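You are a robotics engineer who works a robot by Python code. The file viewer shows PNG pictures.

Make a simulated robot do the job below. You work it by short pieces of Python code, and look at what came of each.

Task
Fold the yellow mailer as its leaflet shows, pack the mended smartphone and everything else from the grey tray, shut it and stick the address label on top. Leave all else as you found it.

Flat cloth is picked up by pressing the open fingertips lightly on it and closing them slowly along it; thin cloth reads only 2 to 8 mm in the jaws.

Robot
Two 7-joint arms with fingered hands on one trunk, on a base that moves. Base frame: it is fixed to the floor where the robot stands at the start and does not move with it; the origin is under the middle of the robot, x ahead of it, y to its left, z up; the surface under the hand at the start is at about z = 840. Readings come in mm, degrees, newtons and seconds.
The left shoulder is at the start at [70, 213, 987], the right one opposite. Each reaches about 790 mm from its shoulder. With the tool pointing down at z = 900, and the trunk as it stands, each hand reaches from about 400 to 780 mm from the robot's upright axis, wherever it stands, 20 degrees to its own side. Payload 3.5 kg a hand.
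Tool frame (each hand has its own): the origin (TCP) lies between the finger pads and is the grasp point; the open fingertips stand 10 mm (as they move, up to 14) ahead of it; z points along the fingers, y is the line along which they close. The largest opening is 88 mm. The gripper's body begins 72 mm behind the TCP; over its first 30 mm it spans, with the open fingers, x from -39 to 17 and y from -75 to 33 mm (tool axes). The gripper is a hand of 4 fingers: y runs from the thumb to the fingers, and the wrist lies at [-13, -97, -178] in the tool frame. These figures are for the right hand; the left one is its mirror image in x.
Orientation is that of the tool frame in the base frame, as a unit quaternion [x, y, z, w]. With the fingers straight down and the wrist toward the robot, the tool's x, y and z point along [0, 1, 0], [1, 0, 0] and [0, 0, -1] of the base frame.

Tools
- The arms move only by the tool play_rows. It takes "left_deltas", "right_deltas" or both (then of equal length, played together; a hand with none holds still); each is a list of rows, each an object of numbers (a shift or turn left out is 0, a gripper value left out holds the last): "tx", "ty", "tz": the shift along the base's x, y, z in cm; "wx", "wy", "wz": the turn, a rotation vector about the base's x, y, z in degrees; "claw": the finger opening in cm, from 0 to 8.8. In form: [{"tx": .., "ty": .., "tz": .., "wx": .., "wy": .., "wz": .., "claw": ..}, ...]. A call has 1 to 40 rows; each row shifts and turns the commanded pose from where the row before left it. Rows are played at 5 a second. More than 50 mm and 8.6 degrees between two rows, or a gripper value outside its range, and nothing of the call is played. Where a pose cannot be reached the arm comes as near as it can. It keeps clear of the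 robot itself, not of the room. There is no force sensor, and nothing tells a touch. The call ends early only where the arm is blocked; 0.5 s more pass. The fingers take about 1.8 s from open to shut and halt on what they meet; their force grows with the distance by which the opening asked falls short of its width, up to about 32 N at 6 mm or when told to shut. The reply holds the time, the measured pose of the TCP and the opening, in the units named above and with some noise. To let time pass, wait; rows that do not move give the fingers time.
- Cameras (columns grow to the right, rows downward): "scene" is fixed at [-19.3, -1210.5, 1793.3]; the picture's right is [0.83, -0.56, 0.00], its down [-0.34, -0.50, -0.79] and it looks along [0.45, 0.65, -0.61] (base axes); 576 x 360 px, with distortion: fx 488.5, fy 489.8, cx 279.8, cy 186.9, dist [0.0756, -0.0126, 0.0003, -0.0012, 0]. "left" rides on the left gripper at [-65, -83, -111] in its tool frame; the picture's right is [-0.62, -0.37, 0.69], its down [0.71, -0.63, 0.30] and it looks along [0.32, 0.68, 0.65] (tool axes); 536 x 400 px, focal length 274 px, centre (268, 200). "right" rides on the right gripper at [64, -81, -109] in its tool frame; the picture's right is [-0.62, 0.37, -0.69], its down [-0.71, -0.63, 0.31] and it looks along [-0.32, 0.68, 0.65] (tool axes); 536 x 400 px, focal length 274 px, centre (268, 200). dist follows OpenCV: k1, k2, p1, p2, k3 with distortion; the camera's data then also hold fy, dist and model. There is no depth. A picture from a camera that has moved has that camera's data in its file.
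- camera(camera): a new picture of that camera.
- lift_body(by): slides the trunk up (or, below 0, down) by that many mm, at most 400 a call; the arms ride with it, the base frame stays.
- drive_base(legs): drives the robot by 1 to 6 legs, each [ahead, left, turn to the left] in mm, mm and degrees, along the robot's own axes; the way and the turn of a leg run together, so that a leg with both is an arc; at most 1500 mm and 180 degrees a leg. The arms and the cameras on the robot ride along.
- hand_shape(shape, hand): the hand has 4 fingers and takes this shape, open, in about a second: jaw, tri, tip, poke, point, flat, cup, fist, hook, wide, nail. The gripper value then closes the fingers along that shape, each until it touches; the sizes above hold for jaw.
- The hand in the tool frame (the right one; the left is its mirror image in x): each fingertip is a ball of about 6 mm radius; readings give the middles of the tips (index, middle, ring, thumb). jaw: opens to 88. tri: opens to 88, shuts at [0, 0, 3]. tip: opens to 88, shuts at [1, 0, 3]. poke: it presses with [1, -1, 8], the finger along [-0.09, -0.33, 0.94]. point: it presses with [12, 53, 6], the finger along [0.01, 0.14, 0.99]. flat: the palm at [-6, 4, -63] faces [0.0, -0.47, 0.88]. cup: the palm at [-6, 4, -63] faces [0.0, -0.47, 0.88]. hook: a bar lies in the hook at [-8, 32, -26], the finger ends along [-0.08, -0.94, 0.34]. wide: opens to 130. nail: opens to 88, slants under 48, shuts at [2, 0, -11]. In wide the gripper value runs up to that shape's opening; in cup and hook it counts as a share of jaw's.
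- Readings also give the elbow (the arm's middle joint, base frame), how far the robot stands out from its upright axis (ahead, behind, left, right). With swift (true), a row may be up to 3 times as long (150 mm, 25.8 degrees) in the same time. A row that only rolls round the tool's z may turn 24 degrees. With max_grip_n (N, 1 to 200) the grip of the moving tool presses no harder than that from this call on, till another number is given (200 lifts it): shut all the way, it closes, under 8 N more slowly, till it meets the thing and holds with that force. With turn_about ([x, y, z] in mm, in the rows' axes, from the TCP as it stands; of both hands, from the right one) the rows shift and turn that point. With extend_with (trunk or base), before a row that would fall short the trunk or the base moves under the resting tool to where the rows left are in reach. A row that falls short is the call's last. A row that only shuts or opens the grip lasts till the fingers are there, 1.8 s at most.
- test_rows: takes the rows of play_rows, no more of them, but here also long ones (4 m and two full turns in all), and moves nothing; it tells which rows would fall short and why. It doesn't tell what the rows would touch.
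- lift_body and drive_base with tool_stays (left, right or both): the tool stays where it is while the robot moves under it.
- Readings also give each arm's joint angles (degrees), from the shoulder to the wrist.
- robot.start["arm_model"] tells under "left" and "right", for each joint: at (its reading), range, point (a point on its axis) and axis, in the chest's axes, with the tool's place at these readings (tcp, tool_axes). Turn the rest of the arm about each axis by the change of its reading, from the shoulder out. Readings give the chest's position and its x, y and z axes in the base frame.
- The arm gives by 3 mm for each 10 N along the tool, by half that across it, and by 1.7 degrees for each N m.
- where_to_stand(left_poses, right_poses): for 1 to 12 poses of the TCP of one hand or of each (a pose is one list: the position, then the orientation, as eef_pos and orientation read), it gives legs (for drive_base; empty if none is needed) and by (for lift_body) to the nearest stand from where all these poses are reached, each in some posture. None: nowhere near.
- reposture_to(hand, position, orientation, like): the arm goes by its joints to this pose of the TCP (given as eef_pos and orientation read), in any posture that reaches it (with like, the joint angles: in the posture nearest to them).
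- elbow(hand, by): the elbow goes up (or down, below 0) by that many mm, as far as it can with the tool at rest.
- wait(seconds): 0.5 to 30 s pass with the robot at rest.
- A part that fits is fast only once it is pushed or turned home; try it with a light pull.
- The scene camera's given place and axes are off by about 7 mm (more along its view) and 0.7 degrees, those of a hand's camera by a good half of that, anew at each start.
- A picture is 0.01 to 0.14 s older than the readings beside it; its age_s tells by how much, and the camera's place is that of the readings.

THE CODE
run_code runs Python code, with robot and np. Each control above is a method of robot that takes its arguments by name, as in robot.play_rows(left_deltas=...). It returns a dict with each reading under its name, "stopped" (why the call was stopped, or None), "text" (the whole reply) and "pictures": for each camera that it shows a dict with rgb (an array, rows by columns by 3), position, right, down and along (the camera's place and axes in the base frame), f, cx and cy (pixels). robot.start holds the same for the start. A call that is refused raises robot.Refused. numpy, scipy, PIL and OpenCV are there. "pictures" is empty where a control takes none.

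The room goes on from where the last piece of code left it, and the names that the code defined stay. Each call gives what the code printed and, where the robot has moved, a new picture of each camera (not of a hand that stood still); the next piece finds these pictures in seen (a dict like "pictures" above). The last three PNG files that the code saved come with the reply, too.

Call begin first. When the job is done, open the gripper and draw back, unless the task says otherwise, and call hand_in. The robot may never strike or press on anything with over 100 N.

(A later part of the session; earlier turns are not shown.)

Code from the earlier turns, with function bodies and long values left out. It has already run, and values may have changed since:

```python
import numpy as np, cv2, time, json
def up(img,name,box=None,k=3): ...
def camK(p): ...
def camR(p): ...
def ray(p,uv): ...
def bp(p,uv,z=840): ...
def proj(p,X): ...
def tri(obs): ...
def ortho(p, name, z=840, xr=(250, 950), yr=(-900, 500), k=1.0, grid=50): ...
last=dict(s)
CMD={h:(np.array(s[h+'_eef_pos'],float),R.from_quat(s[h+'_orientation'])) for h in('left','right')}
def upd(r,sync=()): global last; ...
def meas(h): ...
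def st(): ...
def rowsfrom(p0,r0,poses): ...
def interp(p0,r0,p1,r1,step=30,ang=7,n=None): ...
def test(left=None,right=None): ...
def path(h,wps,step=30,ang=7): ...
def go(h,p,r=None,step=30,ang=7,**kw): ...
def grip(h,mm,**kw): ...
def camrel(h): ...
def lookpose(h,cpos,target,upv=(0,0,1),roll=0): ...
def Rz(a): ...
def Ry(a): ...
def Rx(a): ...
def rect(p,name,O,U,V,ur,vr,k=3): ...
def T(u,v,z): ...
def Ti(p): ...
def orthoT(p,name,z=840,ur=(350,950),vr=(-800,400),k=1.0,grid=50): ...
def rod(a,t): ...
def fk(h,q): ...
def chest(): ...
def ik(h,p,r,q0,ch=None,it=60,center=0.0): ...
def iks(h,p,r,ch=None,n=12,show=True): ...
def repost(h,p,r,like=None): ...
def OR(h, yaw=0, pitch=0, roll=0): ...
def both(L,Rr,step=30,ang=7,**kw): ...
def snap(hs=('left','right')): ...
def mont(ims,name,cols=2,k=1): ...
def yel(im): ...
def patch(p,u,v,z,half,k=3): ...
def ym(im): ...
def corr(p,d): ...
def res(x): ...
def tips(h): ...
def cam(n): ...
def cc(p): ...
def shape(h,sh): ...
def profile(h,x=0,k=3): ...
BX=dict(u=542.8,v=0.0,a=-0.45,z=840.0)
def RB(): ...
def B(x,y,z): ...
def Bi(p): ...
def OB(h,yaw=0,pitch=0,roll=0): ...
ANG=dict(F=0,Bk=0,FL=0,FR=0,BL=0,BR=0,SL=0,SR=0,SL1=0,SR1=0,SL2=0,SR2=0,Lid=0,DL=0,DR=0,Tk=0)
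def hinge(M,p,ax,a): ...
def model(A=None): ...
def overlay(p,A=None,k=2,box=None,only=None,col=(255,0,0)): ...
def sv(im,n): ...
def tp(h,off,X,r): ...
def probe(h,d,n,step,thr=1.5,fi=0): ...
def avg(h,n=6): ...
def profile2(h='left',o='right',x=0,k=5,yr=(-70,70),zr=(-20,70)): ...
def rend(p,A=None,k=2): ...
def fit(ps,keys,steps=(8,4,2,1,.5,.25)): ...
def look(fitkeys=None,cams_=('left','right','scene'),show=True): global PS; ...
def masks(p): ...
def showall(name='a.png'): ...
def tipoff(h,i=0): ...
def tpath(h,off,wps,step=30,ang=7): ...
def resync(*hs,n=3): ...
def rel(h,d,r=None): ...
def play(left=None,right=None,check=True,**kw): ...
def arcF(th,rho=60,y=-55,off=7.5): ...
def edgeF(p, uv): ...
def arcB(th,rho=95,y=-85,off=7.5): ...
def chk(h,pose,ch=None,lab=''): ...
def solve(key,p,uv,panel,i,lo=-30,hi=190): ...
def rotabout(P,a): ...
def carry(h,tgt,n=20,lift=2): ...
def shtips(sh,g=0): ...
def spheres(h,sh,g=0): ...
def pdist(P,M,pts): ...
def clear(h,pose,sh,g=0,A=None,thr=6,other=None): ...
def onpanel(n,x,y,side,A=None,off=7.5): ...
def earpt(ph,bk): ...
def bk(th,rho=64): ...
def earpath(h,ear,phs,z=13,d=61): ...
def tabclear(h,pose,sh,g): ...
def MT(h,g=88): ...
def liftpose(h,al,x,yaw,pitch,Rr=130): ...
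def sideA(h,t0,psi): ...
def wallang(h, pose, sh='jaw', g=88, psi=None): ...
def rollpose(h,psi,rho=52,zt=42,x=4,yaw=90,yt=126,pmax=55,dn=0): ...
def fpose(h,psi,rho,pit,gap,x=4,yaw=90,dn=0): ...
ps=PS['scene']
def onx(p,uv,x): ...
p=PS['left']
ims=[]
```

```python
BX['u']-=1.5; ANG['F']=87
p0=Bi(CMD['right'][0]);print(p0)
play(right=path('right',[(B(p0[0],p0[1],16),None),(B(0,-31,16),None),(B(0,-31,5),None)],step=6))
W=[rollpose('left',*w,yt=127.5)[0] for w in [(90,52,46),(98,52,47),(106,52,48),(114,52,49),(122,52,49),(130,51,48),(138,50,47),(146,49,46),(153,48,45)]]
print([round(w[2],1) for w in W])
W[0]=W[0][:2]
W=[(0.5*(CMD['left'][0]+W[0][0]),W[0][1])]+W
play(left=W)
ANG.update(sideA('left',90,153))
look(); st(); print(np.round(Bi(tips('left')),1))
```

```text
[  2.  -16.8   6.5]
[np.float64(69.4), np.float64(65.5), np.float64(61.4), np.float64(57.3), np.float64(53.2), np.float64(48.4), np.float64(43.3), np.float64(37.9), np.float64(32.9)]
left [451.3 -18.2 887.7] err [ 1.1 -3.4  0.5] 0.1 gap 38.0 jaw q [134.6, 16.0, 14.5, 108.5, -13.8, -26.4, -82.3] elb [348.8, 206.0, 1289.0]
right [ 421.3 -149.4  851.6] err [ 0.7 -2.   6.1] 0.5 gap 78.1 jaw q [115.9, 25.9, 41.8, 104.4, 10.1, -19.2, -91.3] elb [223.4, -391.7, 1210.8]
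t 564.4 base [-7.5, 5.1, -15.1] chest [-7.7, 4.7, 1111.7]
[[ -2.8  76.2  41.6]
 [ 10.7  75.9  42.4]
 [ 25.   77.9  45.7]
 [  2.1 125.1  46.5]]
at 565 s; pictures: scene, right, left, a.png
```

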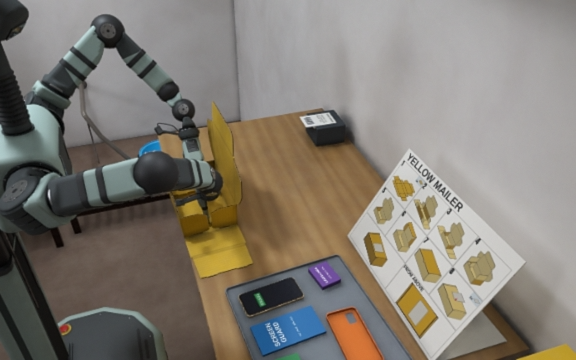

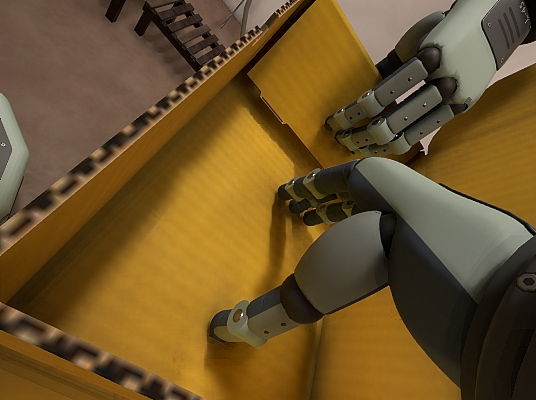

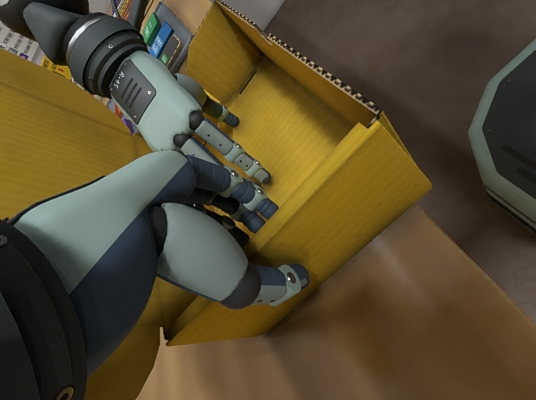

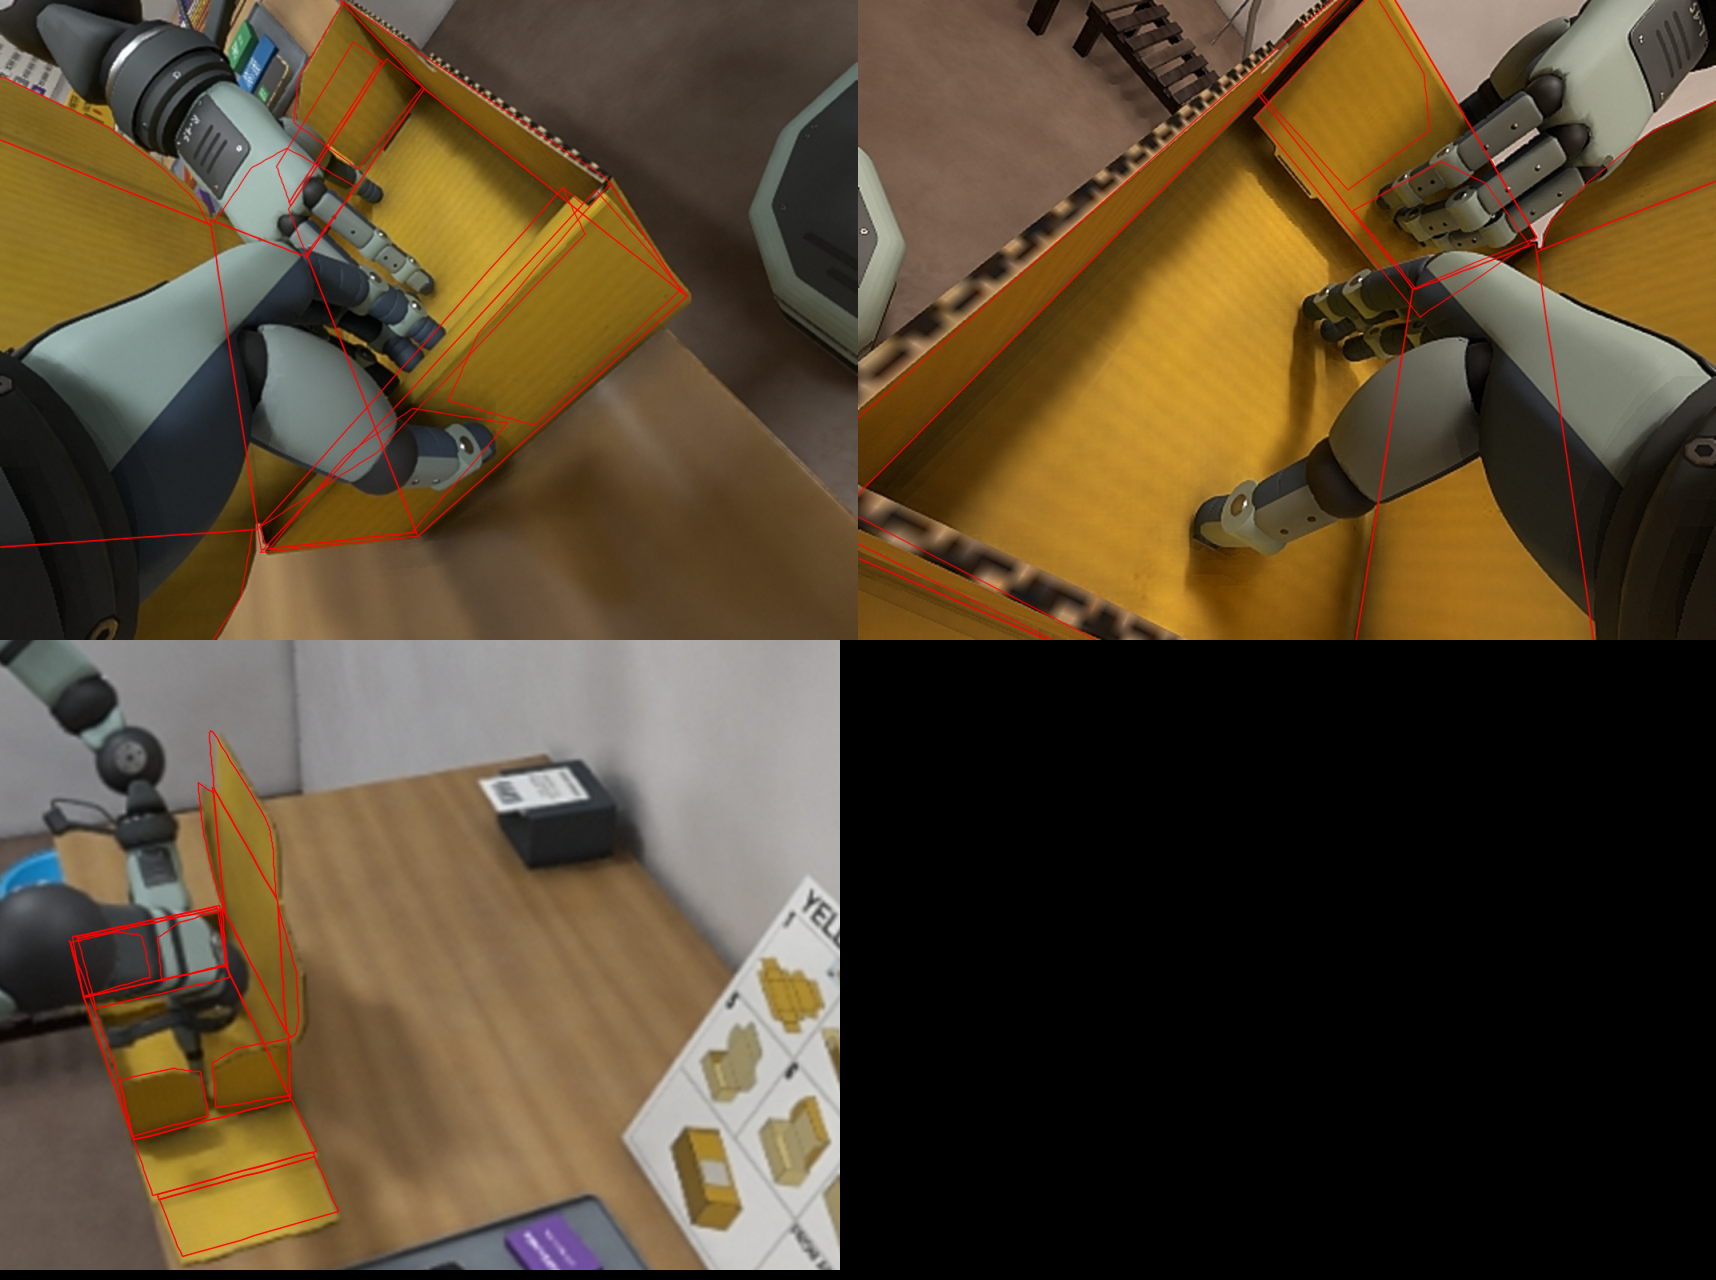

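```python
W=[rollpose('left',*w,yt=128.5)[0] for w in [(159,46,43),(165,44,42),(171,43,41),(177,42,40),(183,42,40)]]
print([round(w[2],1) for w in W])
W=[(w[0],w[1],g) for w,g in zip(W,[28,23.5,19,14.5,10])]
play(left=W)
ANG.update(sideA('left',90,176))
look(); st(); print(np.round(Bi(tips('left')),1))
```

```text
[np.float64(29.0), np.float64(24.1), np.float64(19.7), np.float64(15.2), np.float64(10.9)]
left [453.5  -7.9 888. ] err [ 0.7 -4.7  5.7] 1.1 gap 18.3 jaw q [135.4, 15.2, 13.4, 108.7, -13.0, -26.4, -82.9] elb [348.1, 203.9, 1294.7]
right [ 421.8 -147.5  851.3] err [ 1.2 -0.1  5.8] 0.4 gap 76.6 jaw q [115.9, 25.7, 41.8, 104.3, 10.2, -19.2, -91.2] elb [222.4, -391.6, 1208.6]
t 568.1 base [-7.5, 5.1, -15.1] chest [-8.0, 4.7, 1111.8]
[[ -6.5  97.9  43.6]
 [ 10.9  96.6  43.8]
 [ 23.9  97.1  47.5]
 [  1.1 124.1  47.5]]
at 568 s; pictures: scene, left, a.png
```

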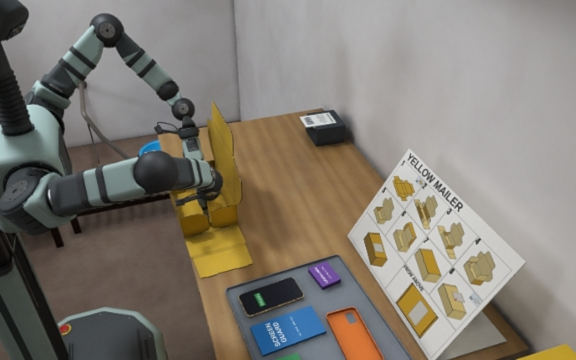

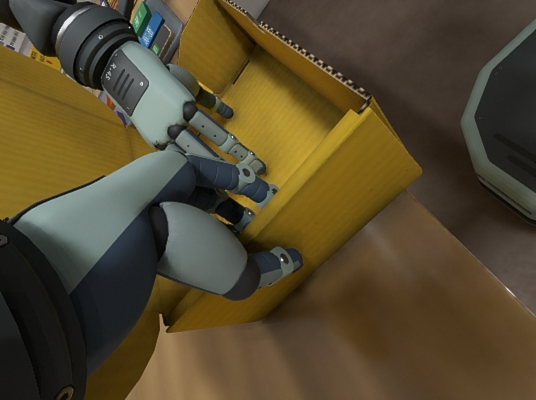

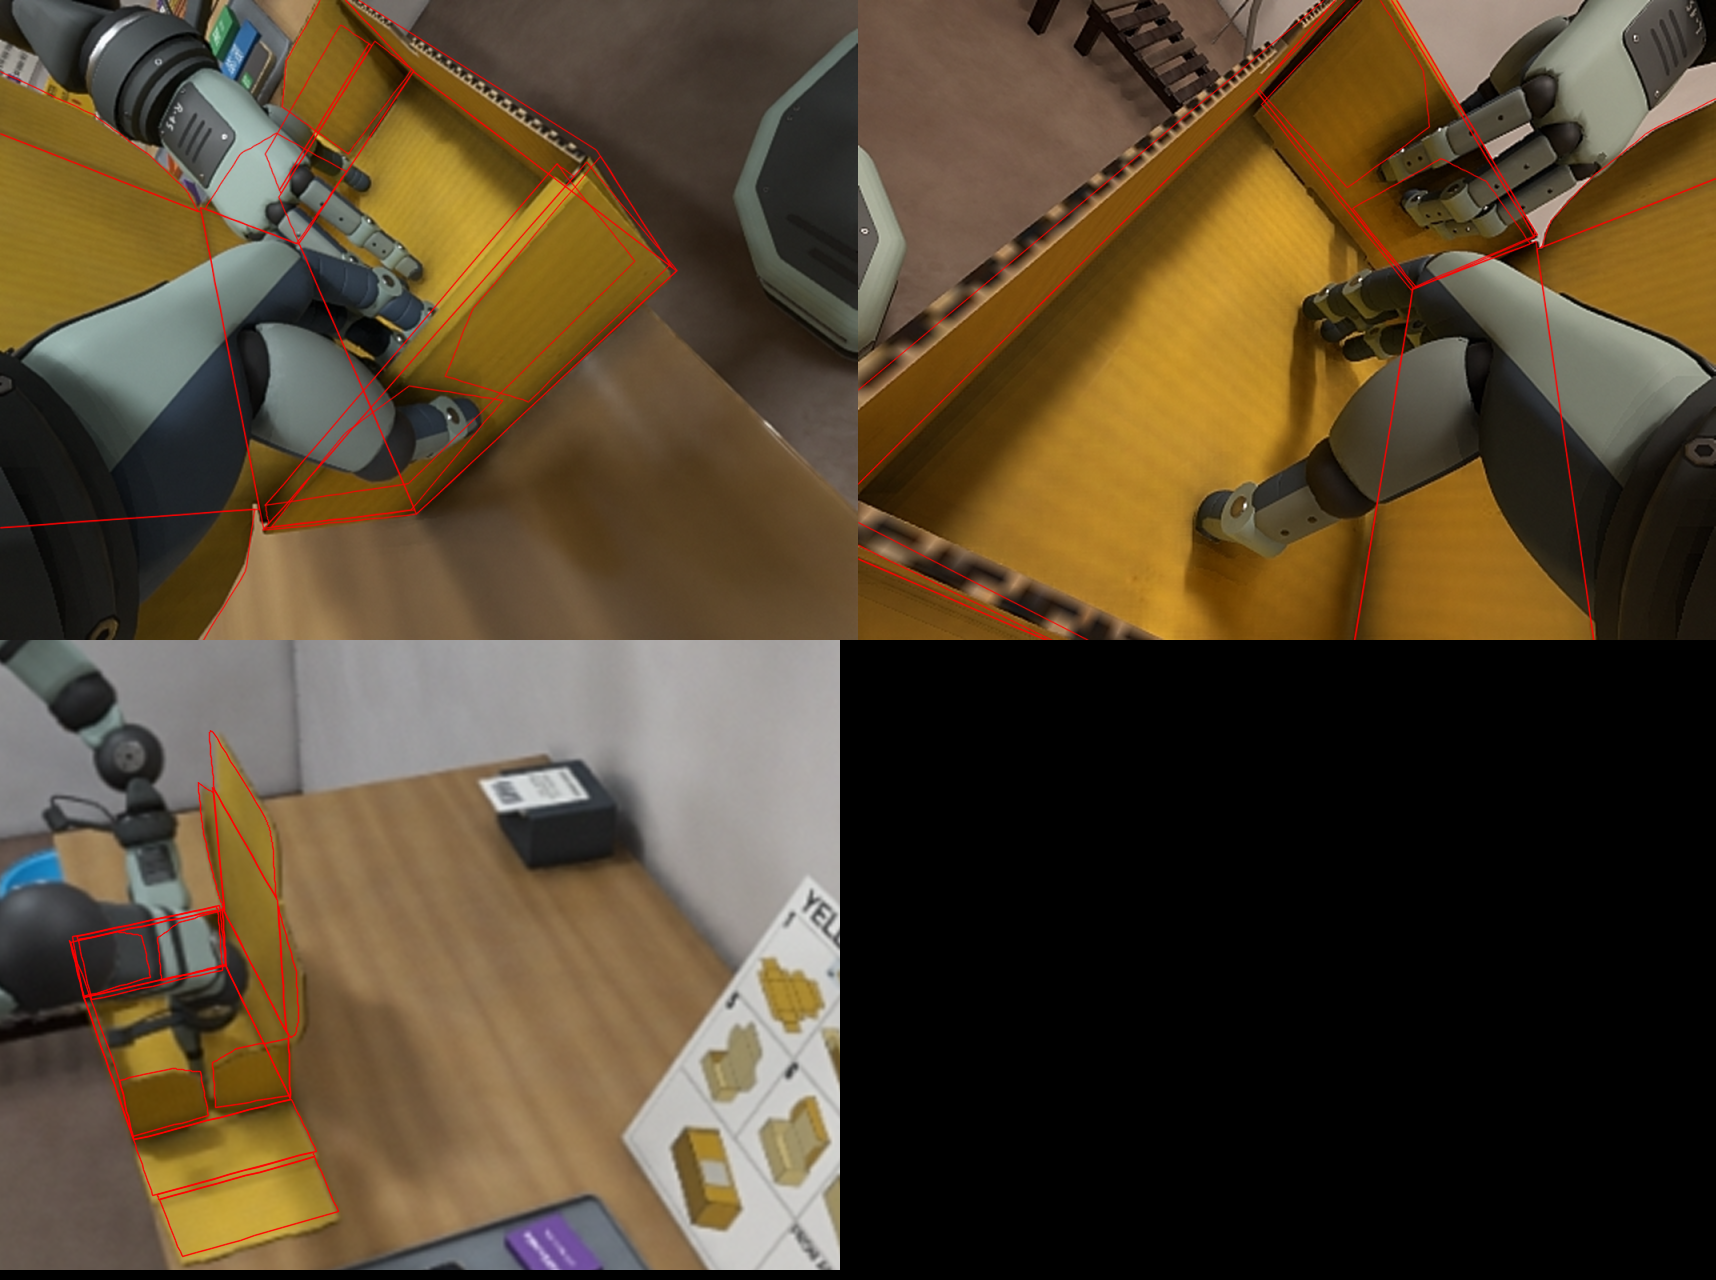

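```python
p=PS['right']
def bright(im,g=1.6): return np.clip((im/255.)**(1/g)*255,0,255).astype(np.uint8)
box=(230,20,380,180)
a=bright(cv2.resize(p['rgb'][box[1]:box[3],box[0]:box[2]],None,fx=6,fy=6,interpolation=cv2.INTER_CUBIC))
box2=(300,70,440,230)
b=bright(cv2.resize(PS['left']['rgb'][box2[1]:box2[3],box2[0]:box2[2]],None,fx=6,fy=6,interpolation=cv2.INTER_CUBIC))
mont([a,b],'a.png')
for uv in [(249,73),(260,92),(282,121),(310,152)]: print(uv,Bi(bp(p,uv,843.5)),Bi(bp(p,uv,847)))
```

```text
(249, 73) [-68.   98.9   3. ] [-68.2  92.6   6.5]
(260, 92) [-51.6  93.    3. ] [-52.3  86.9   6.5]
(282, 121) [-21.7  90.4   3. ] [-23.2  84.4   6.5]
(310, 152) [18.1 93.4  3. ] [15.4 87.3  6.5]
at 568 s; pictures: a.png
```

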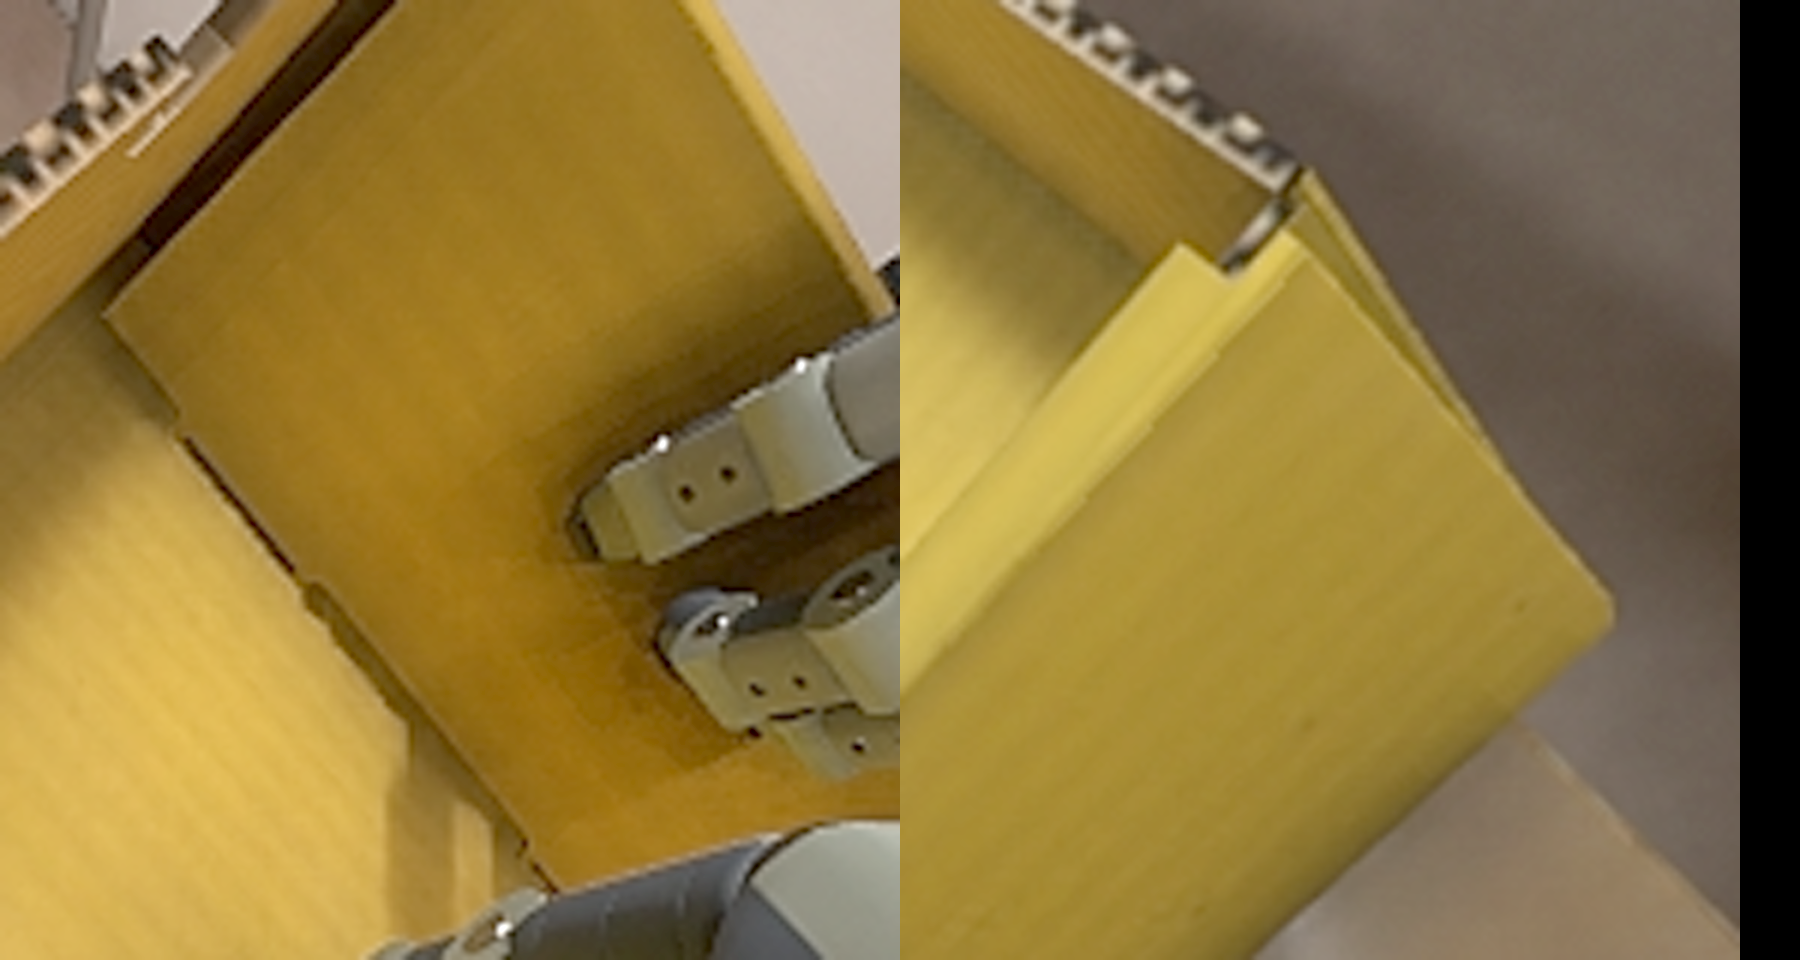

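```python
for dz in (3,3,3):
    p,r=rel('left',[0,-0.7,dz]); play(left=[(p,CMD['left'][1])]*2)
    print(Bi(meas('left')[0]),'err',RB().inv().apply(meas('left')[0]-CMD['left'][0]),last['left_finger_gap'],Bi(tips('left'))[:,1])
look()
```

```text
[  3.1 112.6  47. ] err [ 3.1 -3.5  2.2] 17.5 [ 99.5  97.2  98.6 124.4]
[  0.5 115.2  46.7] err [ 0.5 -0.2 -1.1] 16.5 [102.1 100.7 101.3 125.6]
[  1.2 114.9  49.7] err [ 1.2  0.2 -1.1] 11.1 [106.6 104.1 104.4 121.4]
at 573 s; pictures: scene, left, a.png
```

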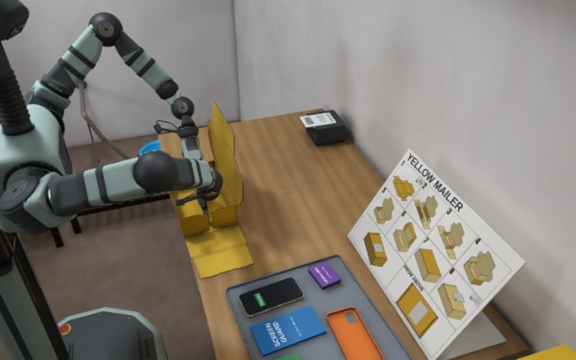

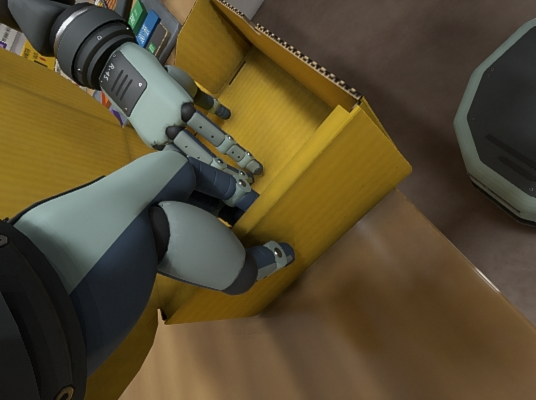

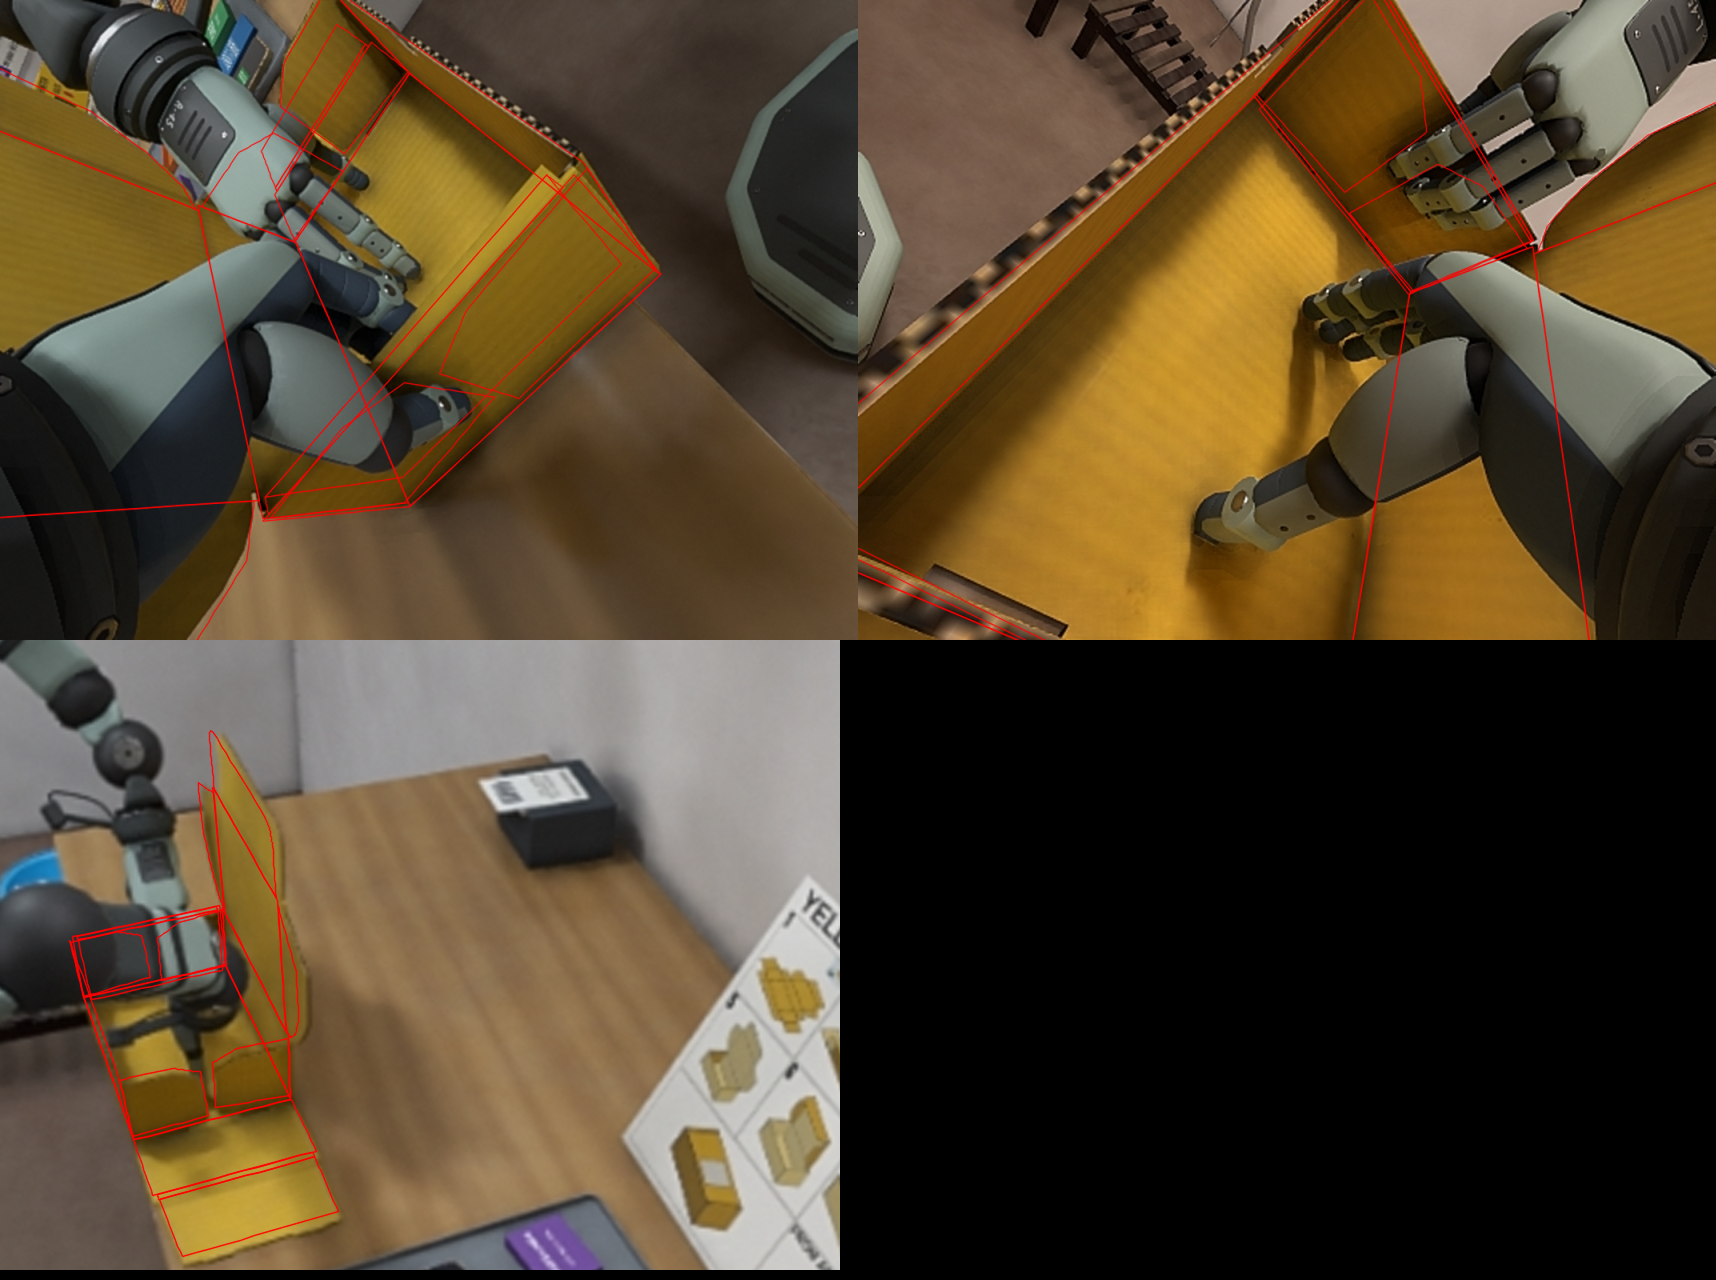

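```python
def zoom(p,box,k=5,g=1.6): return bright(cv2.resize(p['rgb'][box[1]:box[3],box[0]:box[2]],None,fx=k,fy=k,interpolation=cv2.INTER_CUBIC),g)
def rep(h): print(h,Bi(meas(h)[0]),'err',RB().inv().apply(meas(h)[0]-CMD[h][0]),'gap',last[h+'_finger_gap'],Bi(tips(h))[:,1])
z0=zoom(PS['right'],(230,10,380,180))
grip('left',0); rep('left')
z1=zoom(cam('right'),(230,10,380,180))
for dz in(-3,-2):
    play(left=[(rel('left',[0,0,dz])[0],CMD['left'][1])]*2); rep('left')
z2=zoom(cam('right'),(230,10,380,180))
mont([cv2.resize(z,None,fx=.85,fy=.85) for z in(z0,z1,z2)],'a.png',cols=3)
```

```text
left [  0.9 113.2  51.2] err [ 0.9 -1.5  0.4] gap 0.3 [106.7 105.6 105.1 122.1]
left [  1.  113.2  50.8] err [ 1.  -1.5  3. ] gap 0.3 [106.7 105.6 105.1 122.1]
left [ -0.4 112.9  49. ] err [-0.4 -1.8  3.2] gap 0.4 [106.4 105.2 106.1 121.8]
at 578 s; pictures: scene, left, a.png
```

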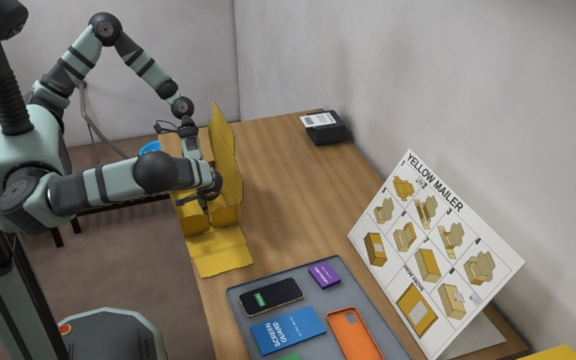

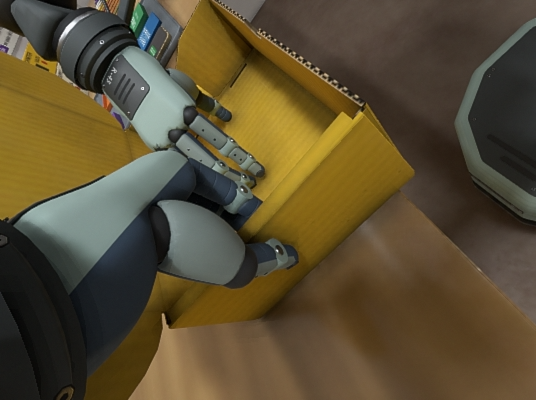

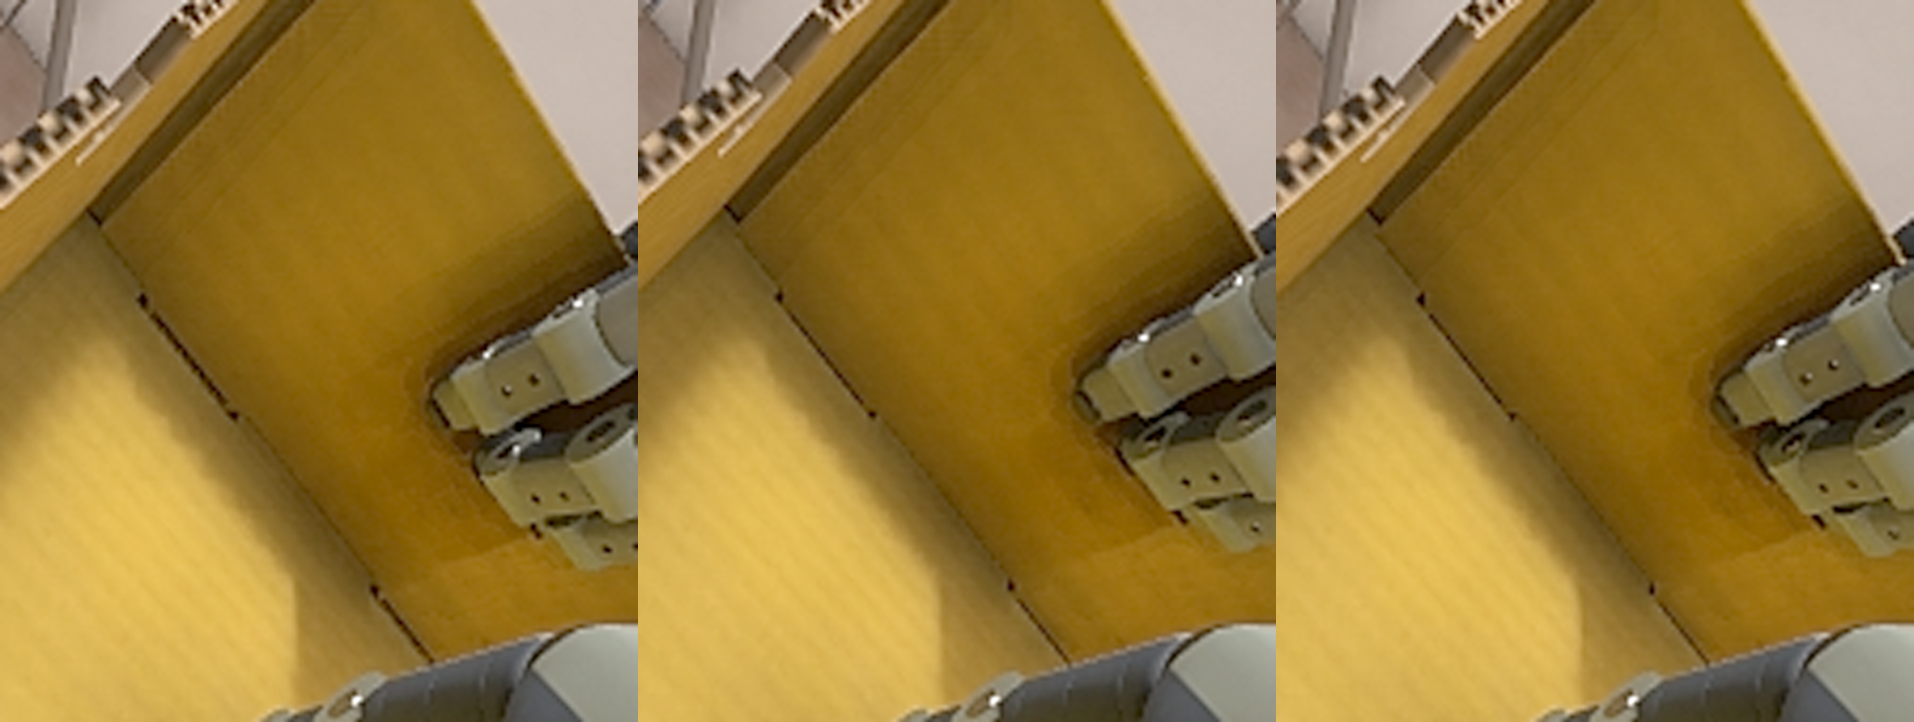

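```python
play(left=[(rel('left',[0,0,3])[0],CMD['left'][1])])
grip('left',35); upd(robot.wait(seconds=1.0))
ANG.update(sideA('left',90,180)); ANG['FL']=90;ANG['BL']=90
look(); rep('left')
sv(zoom(PS['right'],(230,10,380,180)),'b.png')
```

```text
left [ -0.4 113.4  49.2] err [-0.4 -1.3  0.4] gap 36.1 [ 90.1  89.5  89.7 137.4]
at 584 s; pictures: scene, left, a.png, b.png
```

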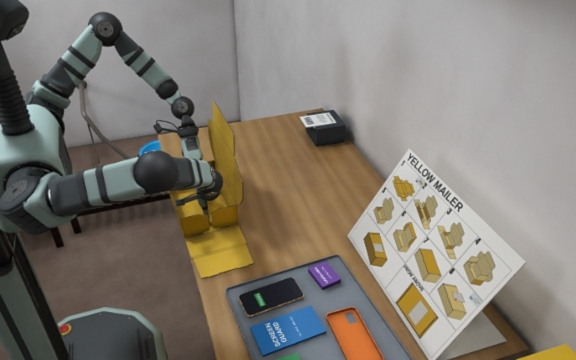

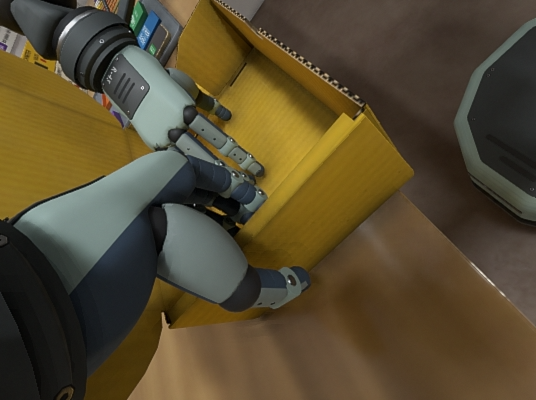

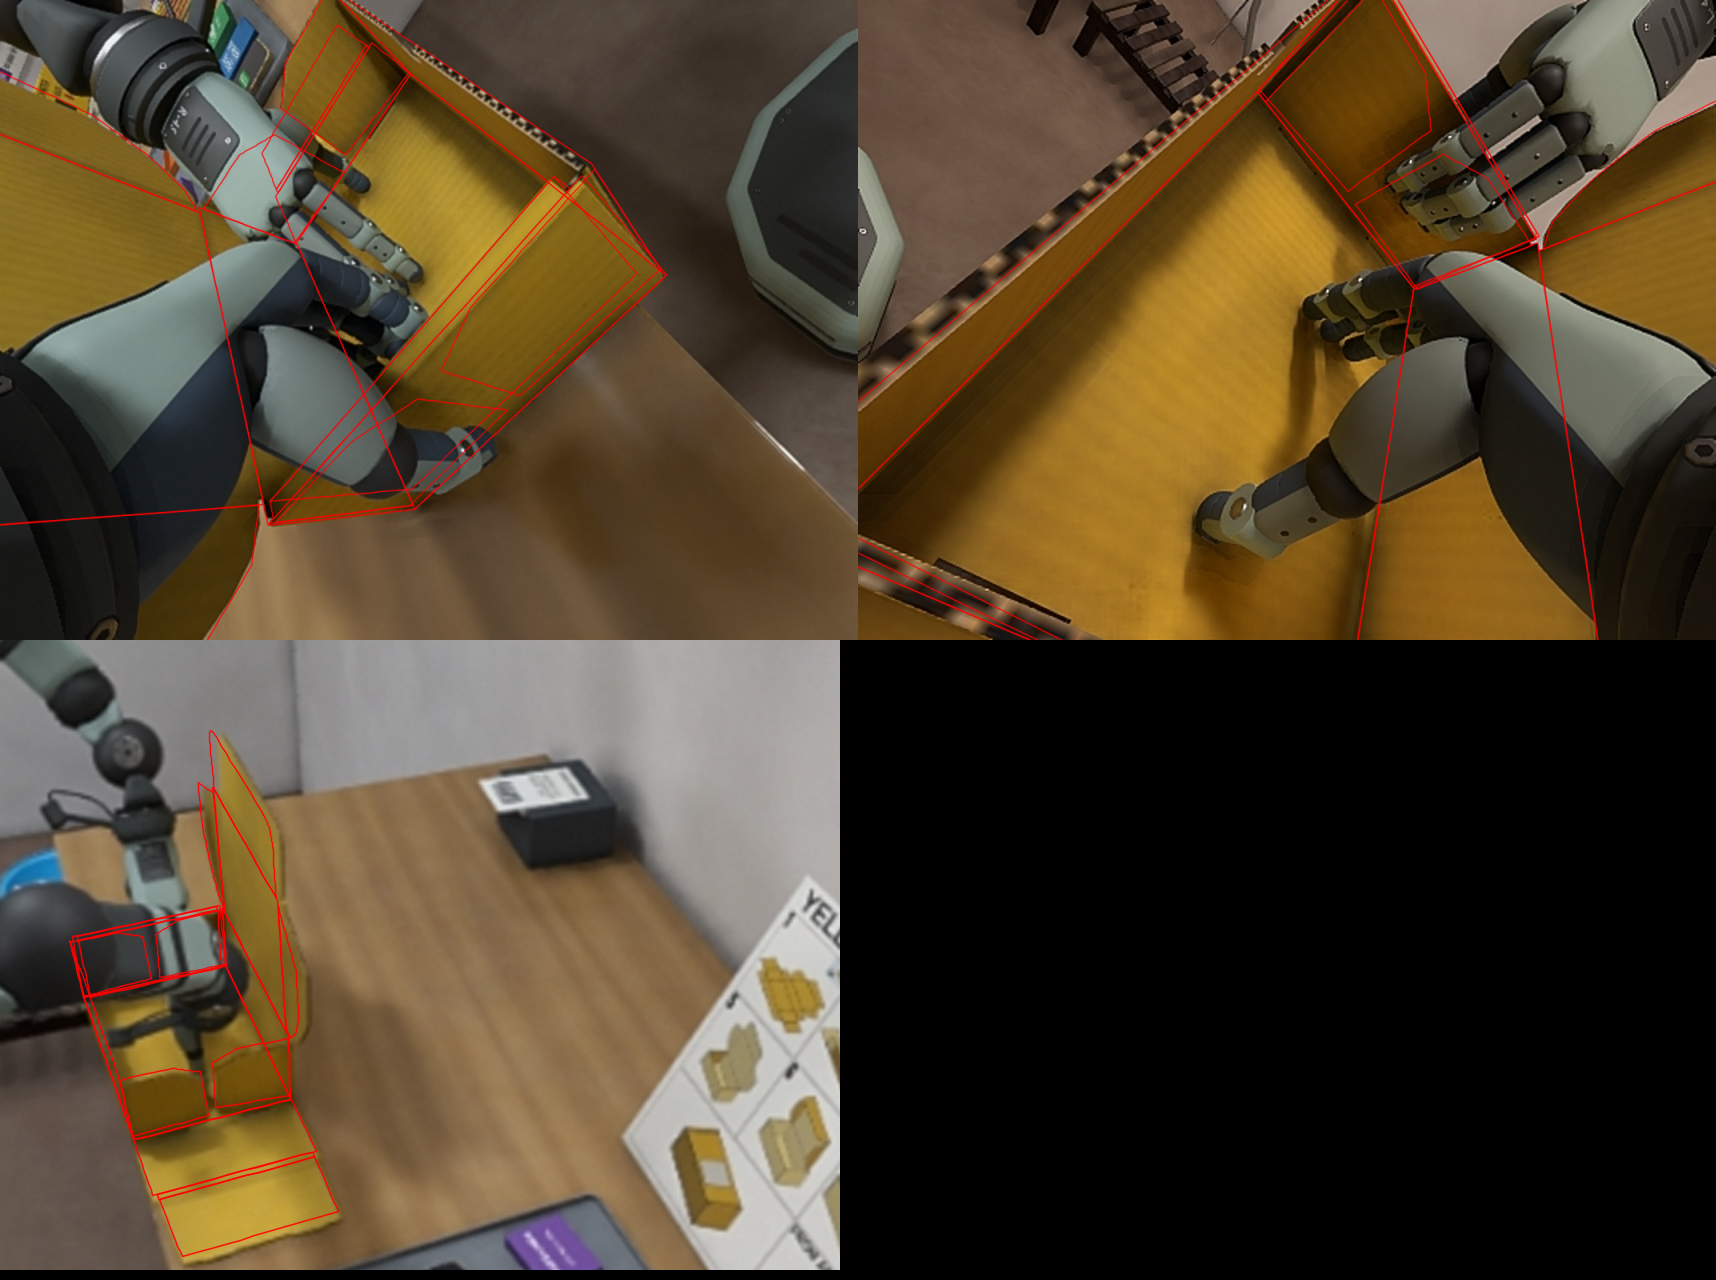

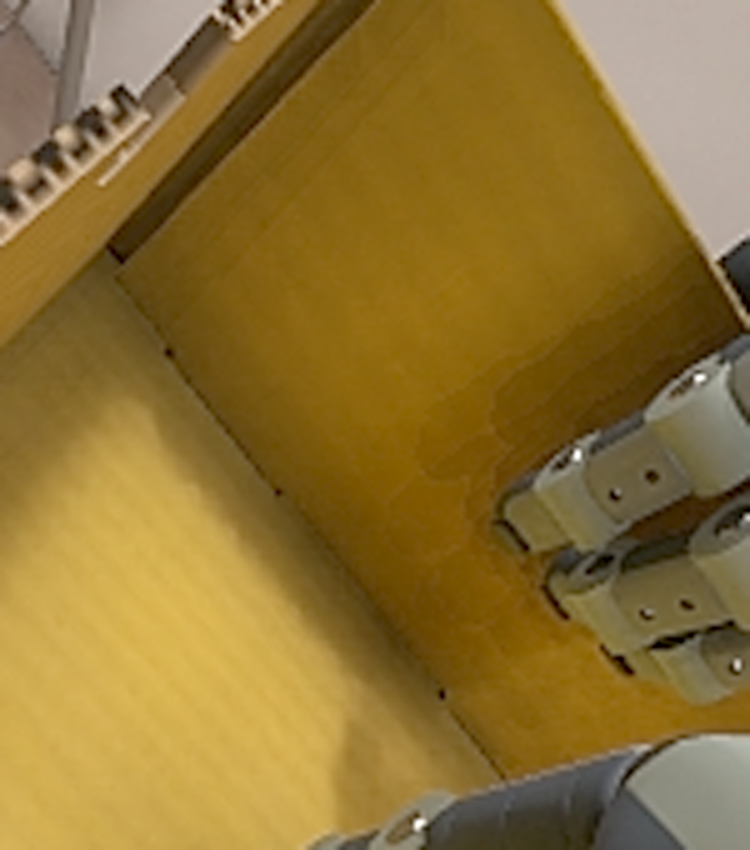

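```python
grip('left',0,max_grip_n=30); rep('left')
Rw=[(B(0,-31,40),OB('right',85,1)),(B(0,-31,112),OB('right',85,1)),(B(-10,-160,120),OB('right',85,8)),(B(-30,-260,100),OB('right',75,20))]
Rp=path('right',Rw)
print([clear('right',p,'jaw',88,other=('left',CMD['left'],'jaw',0)) for p in Rp])
play(right=Rp)
print(BX)
carry('left',dict(u=441.5,v=0,a=-2.5),n=10,lift=1)
look(); rep('left')
```

```text
left [ -0.3 113.   49. ] err [-0.3 -1.7  0.2] gap 4.3 [106.2 106.6 106.4 121.7]
[{}, {}, {}, {}, {}, {}, {}, {}, {}, {}, {}, {}, {}, {}]
{'u': 443.1, 'v': -2.5500000000000007, 'a': 2.425, 'z': 840.5}
left [  1.7 113.   52.3] err [ 1.7 -1.7  3.5] gap 4.4 [106.  106.8 108.7 122.3]
at 595 s; pictures: scene, right, left, a.png
```

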